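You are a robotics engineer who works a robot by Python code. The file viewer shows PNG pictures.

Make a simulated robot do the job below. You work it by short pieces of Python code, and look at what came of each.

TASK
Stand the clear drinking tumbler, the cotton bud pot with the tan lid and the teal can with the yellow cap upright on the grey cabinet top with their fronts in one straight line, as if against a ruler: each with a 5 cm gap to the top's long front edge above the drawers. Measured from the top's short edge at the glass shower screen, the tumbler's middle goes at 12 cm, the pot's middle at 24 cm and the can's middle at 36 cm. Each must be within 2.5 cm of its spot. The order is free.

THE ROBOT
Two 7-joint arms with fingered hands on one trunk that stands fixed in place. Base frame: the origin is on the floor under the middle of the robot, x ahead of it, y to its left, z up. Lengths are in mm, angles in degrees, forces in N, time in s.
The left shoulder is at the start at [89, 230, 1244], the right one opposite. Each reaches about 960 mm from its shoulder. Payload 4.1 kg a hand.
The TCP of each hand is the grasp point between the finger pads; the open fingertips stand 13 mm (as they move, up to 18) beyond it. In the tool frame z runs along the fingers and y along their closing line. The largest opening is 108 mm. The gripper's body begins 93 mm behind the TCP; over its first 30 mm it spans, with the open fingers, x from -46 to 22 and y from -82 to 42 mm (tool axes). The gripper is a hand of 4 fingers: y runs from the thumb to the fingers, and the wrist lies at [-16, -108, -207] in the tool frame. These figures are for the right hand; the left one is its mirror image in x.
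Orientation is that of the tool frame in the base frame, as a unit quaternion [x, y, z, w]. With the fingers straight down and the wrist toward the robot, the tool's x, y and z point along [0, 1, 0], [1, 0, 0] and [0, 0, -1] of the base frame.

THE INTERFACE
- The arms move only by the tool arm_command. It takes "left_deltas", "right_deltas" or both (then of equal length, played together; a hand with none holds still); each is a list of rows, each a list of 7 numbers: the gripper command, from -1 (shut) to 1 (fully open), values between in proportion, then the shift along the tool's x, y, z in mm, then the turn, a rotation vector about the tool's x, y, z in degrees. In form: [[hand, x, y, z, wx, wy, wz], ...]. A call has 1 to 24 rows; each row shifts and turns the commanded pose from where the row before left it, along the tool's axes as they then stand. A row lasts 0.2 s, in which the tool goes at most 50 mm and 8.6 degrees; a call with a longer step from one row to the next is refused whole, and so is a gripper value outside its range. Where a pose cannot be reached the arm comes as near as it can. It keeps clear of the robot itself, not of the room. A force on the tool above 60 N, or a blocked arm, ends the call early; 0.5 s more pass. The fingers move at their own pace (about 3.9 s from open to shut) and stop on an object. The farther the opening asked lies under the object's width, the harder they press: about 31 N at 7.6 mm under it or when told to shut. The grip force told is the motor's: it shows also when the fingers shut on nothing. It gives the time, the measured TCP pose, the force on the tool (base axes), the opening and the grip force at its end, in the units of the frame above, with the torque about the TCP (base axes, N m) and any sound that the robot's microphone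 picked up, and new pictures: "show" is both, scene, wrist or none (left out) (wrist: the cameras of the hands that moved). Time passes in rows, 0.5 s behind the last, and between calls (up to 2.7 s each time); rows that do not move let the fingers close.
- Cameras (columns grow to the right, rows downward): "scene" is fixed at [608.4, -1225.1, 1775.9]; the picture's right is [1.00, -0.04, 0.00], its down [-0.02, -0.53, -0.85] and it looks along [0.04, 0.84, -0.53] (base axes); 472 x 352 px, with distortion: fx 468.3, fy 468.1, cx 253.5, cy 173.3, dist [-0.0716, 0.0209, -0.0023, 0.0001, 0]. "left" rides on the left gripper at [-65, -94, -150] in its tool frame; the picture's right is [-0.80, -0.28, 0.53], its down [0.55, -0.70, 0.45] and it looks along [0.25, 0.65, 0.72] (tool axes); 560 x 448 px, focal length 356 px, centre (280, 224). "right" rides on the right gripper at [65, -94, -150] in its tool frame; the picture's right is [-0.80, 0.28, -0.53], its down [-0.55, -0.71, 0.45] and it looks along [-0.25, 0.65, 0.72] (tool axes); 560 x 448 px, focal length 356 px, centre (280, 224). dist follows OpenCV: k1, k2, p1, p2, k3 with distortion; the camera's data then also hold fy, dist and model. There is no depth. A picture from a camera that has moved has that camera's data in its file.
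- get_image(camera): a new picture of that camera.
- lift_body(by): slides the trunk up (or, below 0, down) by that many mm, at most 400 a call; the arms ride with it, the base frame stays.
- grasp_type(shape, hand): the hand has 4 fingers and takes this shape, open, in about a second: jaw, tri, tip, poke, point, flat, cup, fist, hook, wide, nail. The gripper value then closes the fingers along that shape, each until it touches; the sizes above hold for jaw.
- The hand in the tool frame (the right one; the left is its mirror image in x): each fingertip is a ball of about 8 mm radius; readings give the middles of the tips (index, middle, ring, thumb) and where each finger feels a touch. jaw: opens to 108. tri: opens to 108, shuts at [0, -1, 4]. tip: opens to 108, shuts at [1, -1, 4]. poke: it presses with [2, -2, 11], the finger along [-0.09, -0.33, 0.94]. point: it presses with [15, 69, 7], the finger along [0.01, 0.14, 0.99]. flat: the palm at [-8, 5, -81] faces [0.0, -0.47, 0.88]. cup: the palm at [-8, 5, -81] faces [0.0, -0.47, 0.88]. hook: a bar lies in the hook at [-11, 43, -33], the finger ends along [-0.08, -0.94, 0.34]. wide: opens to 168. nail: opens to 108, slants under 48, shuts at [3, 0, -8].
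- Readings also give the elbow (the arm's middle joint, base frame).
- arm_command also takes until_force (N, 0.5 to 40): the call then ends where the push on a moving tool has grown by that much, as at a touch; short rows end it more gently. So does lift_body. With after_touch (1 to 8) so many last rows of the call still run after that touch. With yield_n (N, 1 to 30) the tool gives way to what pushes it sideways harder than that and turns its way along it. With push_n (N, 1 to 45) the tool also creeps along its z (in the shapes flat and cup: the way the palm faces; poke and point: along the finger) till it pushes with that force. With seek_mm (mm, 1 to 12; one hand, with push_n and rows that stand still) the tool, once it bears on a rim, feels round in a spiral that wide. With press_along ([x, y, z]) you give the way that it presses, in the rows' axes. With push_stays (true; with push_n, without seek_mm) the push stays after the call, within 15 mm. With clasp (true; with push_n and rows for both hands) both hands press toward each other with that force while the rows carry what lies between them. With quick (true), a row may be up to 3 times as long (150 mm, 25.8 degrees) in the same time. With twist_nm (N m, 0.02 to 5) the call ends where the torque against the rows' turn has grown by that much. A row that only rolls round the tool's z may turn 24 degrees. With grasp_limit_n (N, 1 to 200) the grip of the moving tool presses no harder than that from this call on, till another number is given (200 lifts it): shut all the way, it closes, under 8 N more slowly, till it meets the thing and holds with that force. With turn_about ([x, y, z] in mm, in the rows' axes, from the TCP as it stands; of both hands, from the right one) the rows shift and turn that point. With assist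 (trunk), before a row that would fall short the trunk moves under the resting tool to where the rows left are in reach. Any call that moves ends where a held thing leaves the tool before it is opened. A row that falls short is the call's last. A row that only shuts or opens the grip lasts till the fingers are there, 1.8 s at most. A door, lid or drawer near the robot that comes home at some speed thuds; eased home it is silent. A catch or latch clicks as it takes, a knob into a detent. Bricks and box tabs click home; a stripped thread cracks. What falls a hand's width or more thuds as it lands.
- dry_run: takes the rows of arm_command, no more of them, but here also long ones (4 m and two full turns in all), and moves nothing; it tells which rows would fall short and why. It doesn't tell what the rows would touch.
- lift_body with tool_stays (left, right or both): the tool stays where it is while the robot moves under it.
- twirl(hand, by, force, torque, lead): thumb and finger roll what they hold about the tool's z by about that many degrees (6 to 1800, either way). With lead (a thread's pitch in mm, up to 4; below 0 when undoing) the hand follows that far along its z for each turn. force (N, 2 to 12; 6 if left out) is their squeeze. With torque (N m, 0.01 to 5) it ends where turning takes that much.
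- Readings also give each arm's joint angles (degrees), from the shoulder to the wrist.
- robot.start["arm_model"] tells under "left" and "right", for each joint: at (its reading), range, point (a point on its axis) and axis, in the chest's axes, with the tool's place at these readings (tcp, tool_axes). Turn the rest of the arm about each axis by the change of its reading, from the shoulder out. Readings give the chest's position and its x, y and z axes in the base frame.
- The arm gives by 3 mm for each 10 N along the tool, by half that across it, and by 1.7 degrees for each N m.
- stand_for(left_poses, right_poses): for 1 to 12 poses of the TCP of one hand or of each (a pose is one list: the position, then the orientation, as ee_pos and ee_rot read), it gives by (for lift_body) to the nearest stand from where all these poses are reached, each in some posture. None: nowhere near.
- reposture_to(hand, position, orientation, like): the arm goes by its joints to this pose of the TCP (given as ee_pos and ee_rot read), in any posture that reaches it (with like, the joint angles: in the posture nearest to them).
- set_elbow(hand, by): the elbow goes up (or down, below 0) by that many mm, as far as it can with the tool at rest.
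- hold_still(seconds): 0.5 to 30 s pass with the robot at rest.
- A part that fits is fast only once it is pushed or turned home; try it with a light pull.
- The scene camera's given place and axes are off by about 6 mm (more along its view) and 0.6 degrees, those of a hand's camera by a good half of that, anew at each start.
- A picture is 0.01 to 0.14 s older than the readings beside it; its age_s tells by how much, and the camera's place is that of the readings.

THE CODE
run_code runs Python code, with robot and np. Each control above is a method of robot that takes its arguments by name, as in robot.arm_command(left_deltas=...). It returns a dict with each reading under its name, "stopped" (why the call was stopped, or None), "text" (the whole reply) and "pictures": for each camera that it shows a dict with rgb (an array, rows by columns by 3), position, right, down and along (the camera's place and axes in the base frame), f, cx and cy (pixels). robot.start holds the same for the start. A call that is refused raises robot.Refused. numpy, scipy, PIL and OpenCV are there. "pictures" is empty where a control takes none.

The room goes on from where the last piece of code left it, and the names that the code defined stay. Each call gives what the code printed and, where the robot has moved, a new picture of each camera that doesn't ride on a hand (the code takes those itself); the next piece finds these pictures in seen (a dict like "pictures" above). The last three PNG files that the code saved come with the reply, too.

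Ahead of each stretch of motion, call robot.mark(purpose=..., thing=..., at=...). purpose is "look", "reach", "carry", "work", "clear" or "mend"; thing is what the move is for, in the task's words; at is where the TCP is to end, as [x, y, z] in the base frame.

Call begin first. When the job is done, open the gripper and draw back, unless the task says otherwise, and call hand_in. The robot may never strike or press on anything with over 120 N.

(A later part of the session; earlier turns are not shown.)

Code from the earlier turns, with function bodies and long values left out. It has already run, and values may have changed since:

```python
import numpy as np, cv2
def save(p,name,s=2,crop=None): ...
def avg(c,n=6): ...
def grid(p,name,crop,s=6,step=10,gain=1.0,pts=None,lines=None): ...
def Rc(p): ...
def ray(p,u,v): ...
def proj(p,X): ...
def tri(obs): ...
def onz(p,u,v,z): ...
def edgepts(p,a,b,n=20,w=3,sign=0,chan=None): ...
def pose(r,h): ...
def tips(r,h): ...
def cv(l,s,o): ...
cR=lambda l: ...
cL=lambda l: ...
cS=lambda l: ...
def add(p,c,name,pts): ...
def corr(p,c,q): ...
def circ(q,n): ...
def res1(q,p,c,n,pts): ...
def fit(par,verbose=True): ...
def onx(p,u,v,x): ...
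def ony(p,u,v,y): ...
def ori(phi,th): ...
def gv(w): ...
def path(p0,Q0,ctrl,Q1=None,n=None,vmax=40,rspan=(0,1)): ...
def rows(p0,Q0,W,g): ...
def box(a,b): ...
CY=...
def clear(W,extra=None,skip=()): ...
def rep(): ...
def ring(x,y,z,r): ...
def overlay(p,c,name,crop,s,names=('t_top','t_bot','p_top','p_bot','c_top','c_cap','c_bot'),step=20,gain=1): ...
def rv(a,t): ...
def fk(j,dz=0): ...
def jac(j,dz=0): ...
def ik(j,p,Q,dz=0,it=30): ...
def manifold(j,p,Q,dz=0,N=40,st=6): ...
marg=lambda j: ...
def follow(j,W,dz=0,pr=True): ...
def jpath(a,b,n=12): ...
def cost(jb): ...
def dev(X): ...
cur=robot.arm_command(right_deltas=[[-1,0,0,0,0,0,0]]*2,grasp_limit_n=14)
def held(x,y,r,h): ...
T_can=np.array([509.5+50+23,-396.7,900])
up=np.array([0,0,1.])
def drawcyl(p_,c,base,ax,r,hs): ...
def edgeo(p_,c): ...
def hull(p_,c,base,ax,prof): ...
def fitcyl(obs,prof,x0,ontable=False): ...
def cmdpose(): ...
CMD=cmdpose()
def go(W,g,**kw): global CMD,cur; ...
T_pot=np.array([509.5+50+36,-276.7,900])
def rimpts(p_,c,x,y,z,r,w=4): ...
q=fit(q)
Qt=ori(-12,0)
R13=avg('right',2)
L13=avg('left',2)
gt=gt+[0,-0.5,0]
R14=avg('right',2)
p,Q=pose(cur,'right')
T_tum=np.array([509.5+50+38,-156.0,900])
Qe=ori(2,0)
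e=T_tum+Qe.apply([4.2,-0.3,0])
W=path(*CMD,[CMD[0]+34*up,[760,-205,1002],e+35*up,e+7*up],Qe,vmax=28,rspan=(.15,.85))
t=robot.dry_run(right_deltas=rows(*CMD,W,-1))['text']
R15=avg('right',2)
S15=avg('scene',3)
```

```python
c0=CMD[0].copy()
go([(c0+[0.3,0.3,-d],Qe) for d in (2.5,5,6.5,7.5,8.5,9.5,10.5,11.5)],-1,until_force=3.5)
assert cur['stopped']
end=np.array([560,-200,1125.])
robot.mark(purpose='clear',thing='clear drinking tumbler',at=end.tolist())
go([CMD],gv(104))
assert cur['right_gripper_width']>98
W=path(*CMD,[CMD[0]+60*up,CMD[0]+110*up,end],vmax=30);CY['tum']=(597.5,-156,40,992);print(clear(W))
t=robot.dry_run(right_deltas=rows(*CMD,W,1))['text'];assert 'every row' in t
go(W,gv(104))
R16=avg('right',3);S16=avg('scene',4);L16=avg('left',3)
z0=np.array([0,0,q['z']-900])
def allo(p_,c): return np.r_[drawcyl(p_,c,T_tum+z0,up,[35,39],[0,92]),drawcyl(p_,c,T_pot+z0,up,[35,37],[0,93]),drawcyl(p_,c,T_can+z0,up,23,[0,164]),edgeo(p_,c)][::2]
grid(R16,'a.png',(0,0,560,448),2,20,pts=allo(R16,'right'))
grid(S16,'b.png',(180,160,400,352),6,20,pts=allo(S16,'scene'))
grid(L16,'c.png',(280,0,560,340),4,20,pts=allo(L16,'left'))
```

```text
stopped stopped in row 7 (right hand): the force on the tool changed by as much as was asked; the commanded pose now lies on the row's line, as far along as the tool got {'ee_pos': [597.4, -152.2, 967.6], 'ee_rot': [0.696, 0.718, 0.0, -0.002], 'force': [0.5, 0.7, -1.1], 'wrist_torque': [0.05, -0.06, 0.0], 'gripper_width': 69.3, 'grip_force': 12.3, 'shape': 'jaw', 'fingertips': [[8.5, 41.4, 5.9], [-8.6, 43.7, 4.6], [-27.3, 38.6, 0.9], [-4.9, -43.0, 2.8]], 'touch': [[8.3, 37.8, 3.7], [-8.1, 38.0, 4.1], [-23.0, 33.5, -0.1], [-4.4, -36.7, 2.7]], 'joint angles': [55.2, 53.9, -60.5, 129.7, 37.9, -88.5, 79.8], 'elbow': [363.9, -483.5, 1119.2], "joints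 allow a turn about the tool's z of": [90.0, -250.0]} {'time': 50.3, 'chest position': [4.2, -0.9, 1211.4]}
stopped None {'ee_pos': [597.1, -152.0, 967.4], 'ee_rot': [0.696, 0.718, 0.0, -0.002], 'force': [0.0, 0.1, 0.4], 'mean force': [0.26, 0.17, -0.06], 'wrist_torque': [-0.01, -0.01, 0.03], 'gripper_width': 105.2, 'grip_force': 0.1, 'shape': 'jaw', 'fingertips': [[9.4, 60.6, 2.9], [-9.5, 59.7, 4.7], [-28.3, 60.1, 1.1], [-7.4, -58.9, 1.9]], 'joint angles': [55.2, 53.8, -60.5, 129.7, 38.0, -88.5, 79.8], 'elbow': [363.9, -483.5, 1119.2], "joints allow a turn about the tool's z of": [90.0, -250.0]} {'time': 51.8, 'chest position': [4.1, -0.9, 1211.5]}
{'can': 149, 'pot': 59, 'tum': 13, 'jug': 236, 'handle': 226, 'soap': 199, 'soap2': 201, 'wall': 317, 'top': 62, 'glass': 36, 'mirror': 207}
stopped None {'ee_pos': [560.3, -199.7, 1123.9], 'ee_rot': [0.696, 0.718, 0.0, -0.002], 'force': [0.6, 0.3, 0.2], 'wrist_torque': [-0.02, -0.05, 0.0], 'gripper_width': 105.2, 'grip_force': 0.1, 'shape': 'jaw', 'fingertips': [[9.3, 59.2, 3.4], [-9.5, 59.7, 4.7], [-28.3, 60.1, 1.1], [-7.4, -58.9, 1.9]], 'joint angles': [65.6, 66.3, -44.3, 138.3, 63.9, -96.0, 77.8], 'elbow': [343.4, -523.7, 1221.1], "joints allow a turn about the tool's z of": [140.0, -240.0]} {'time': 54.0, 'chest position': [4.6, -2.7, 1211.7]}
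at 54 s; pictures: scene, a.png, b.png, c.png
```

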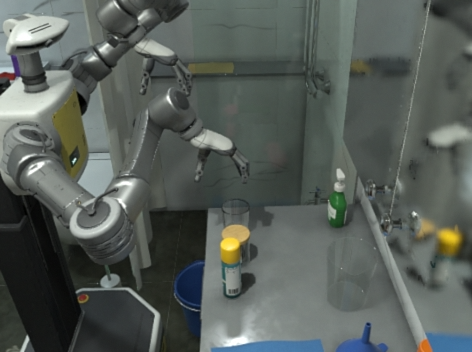

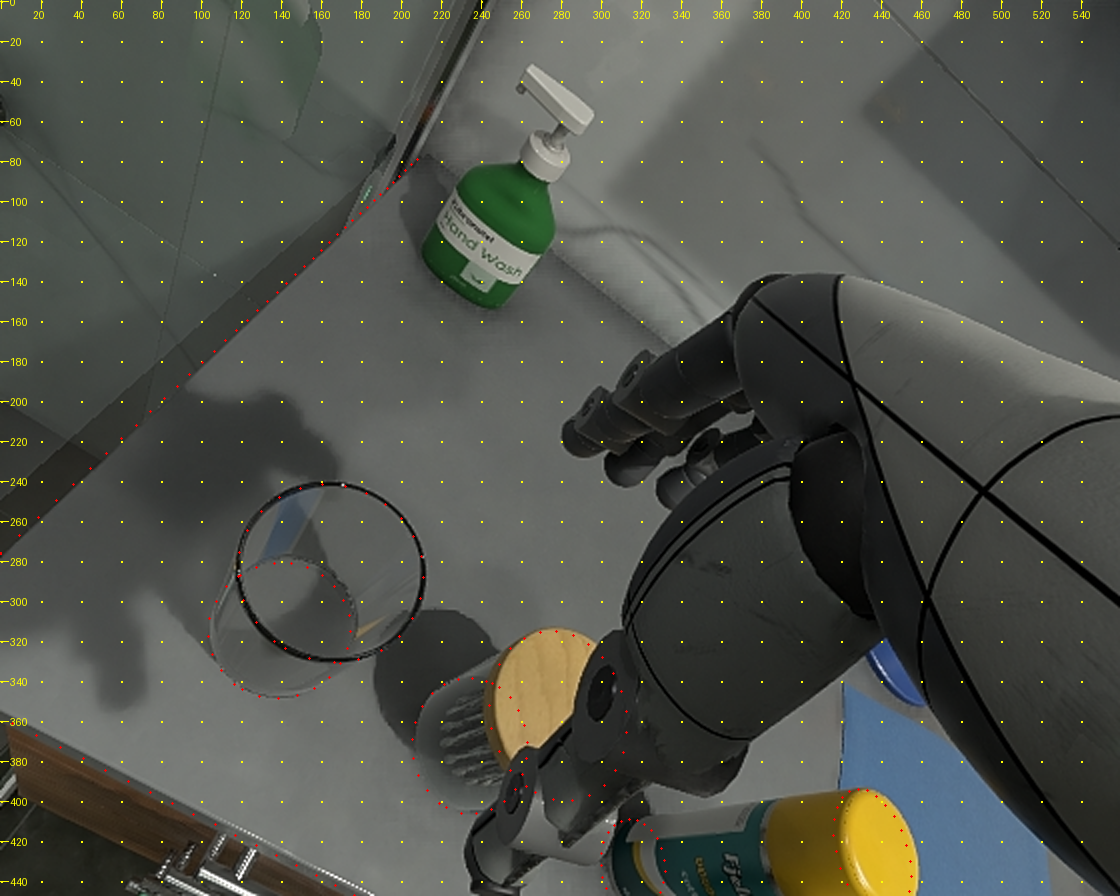

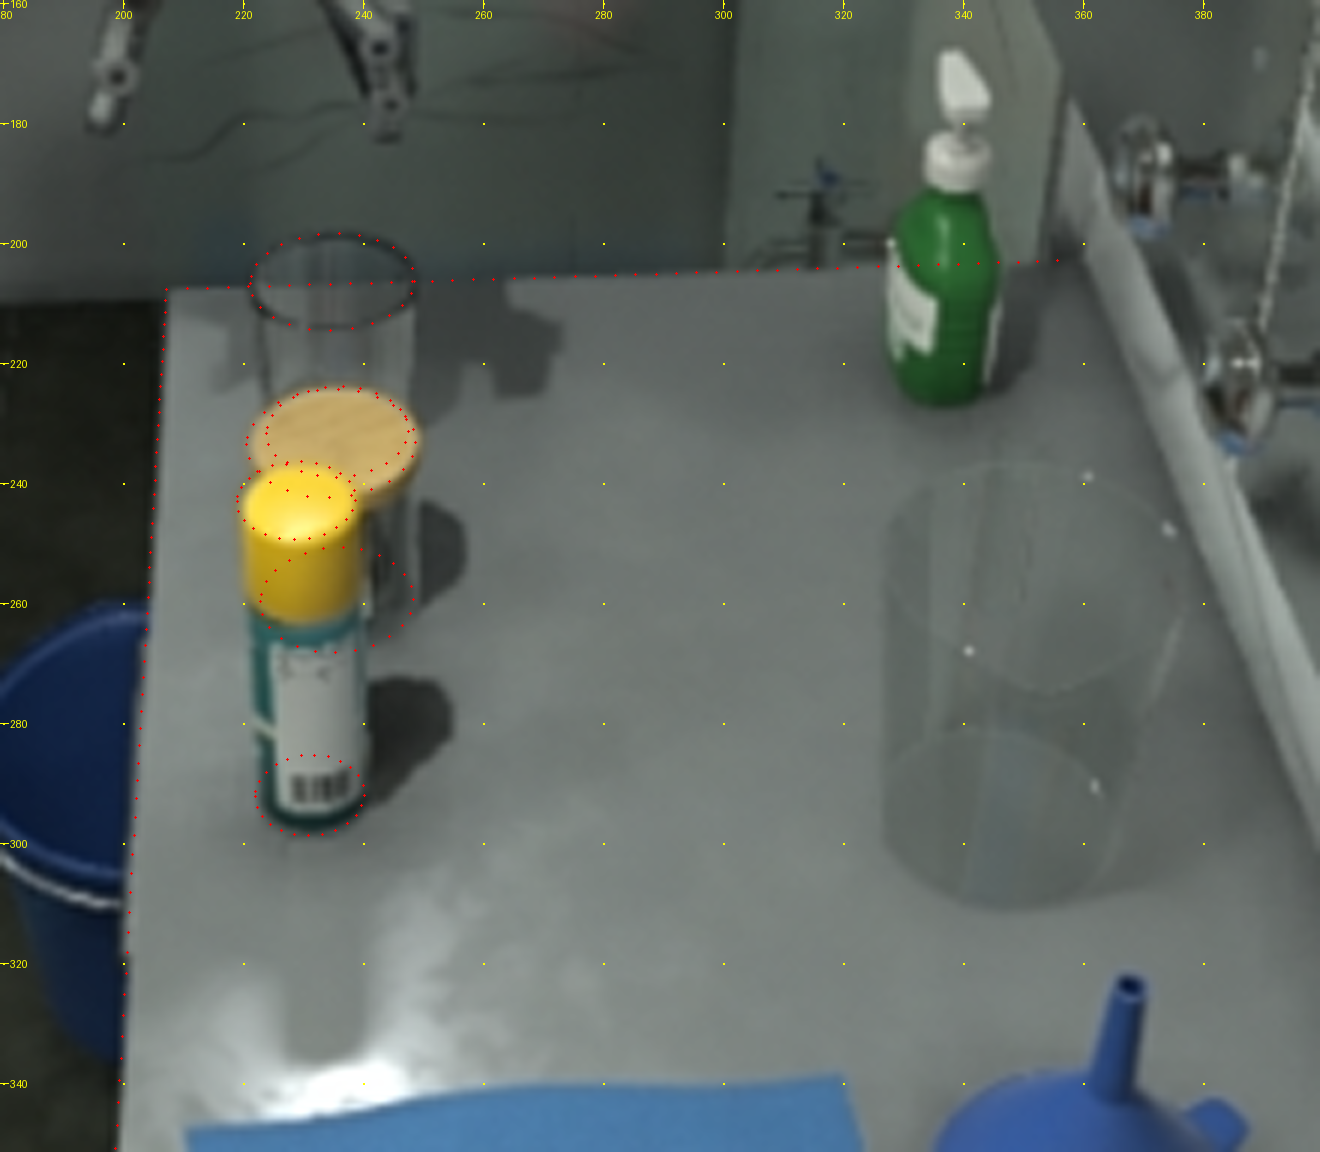

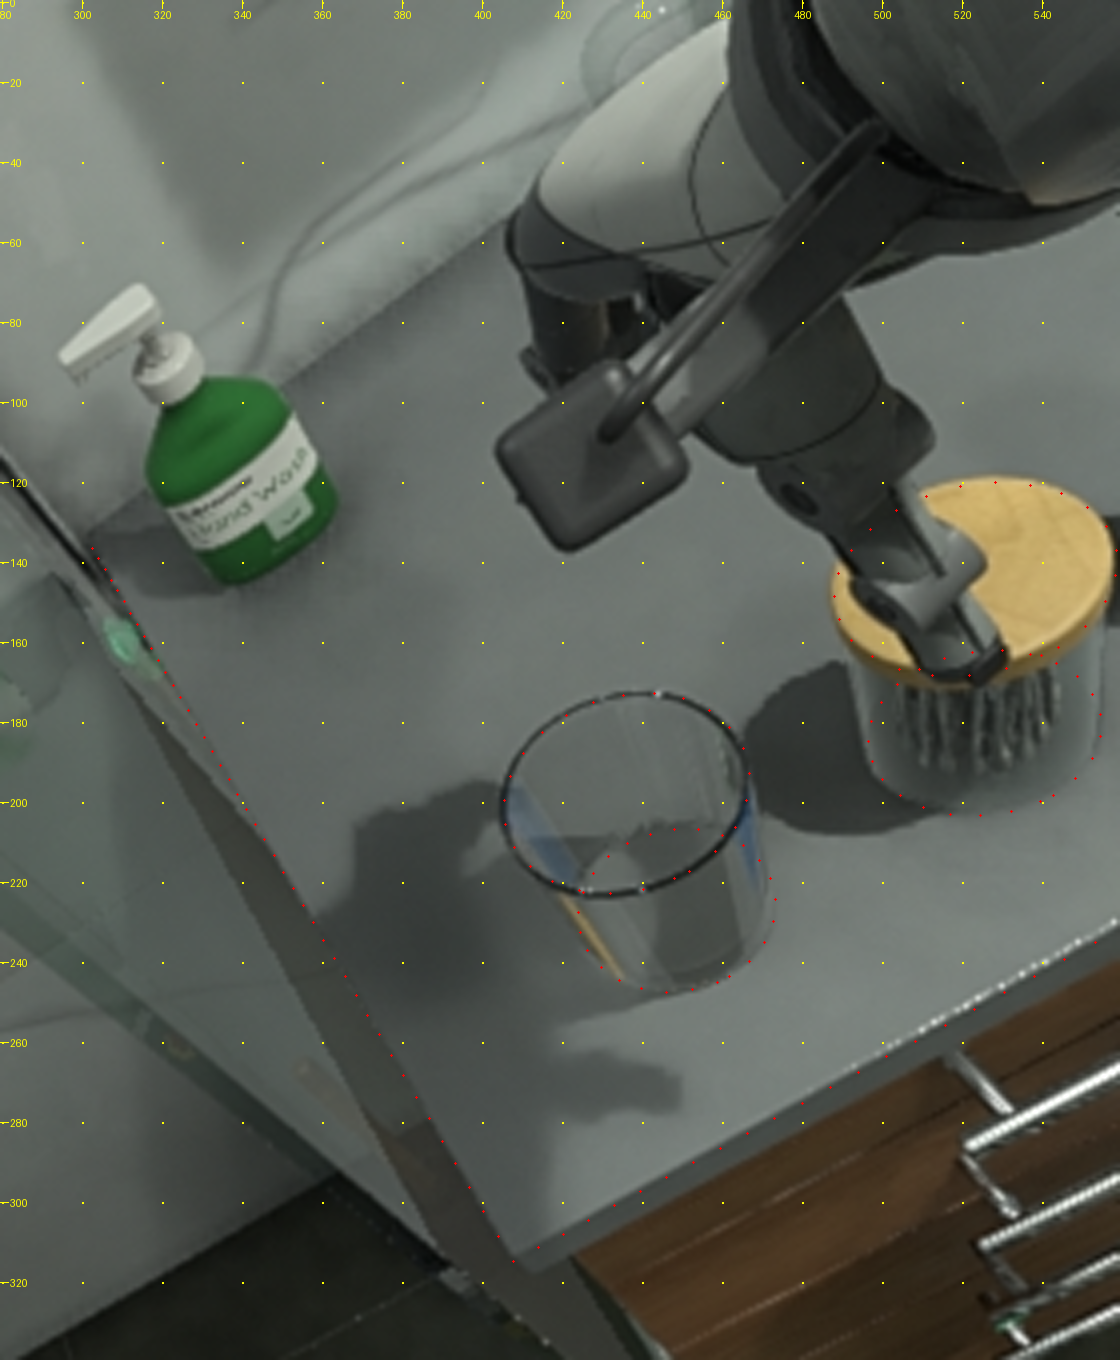

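Request:
hand_in()

```text
Handed in.
```

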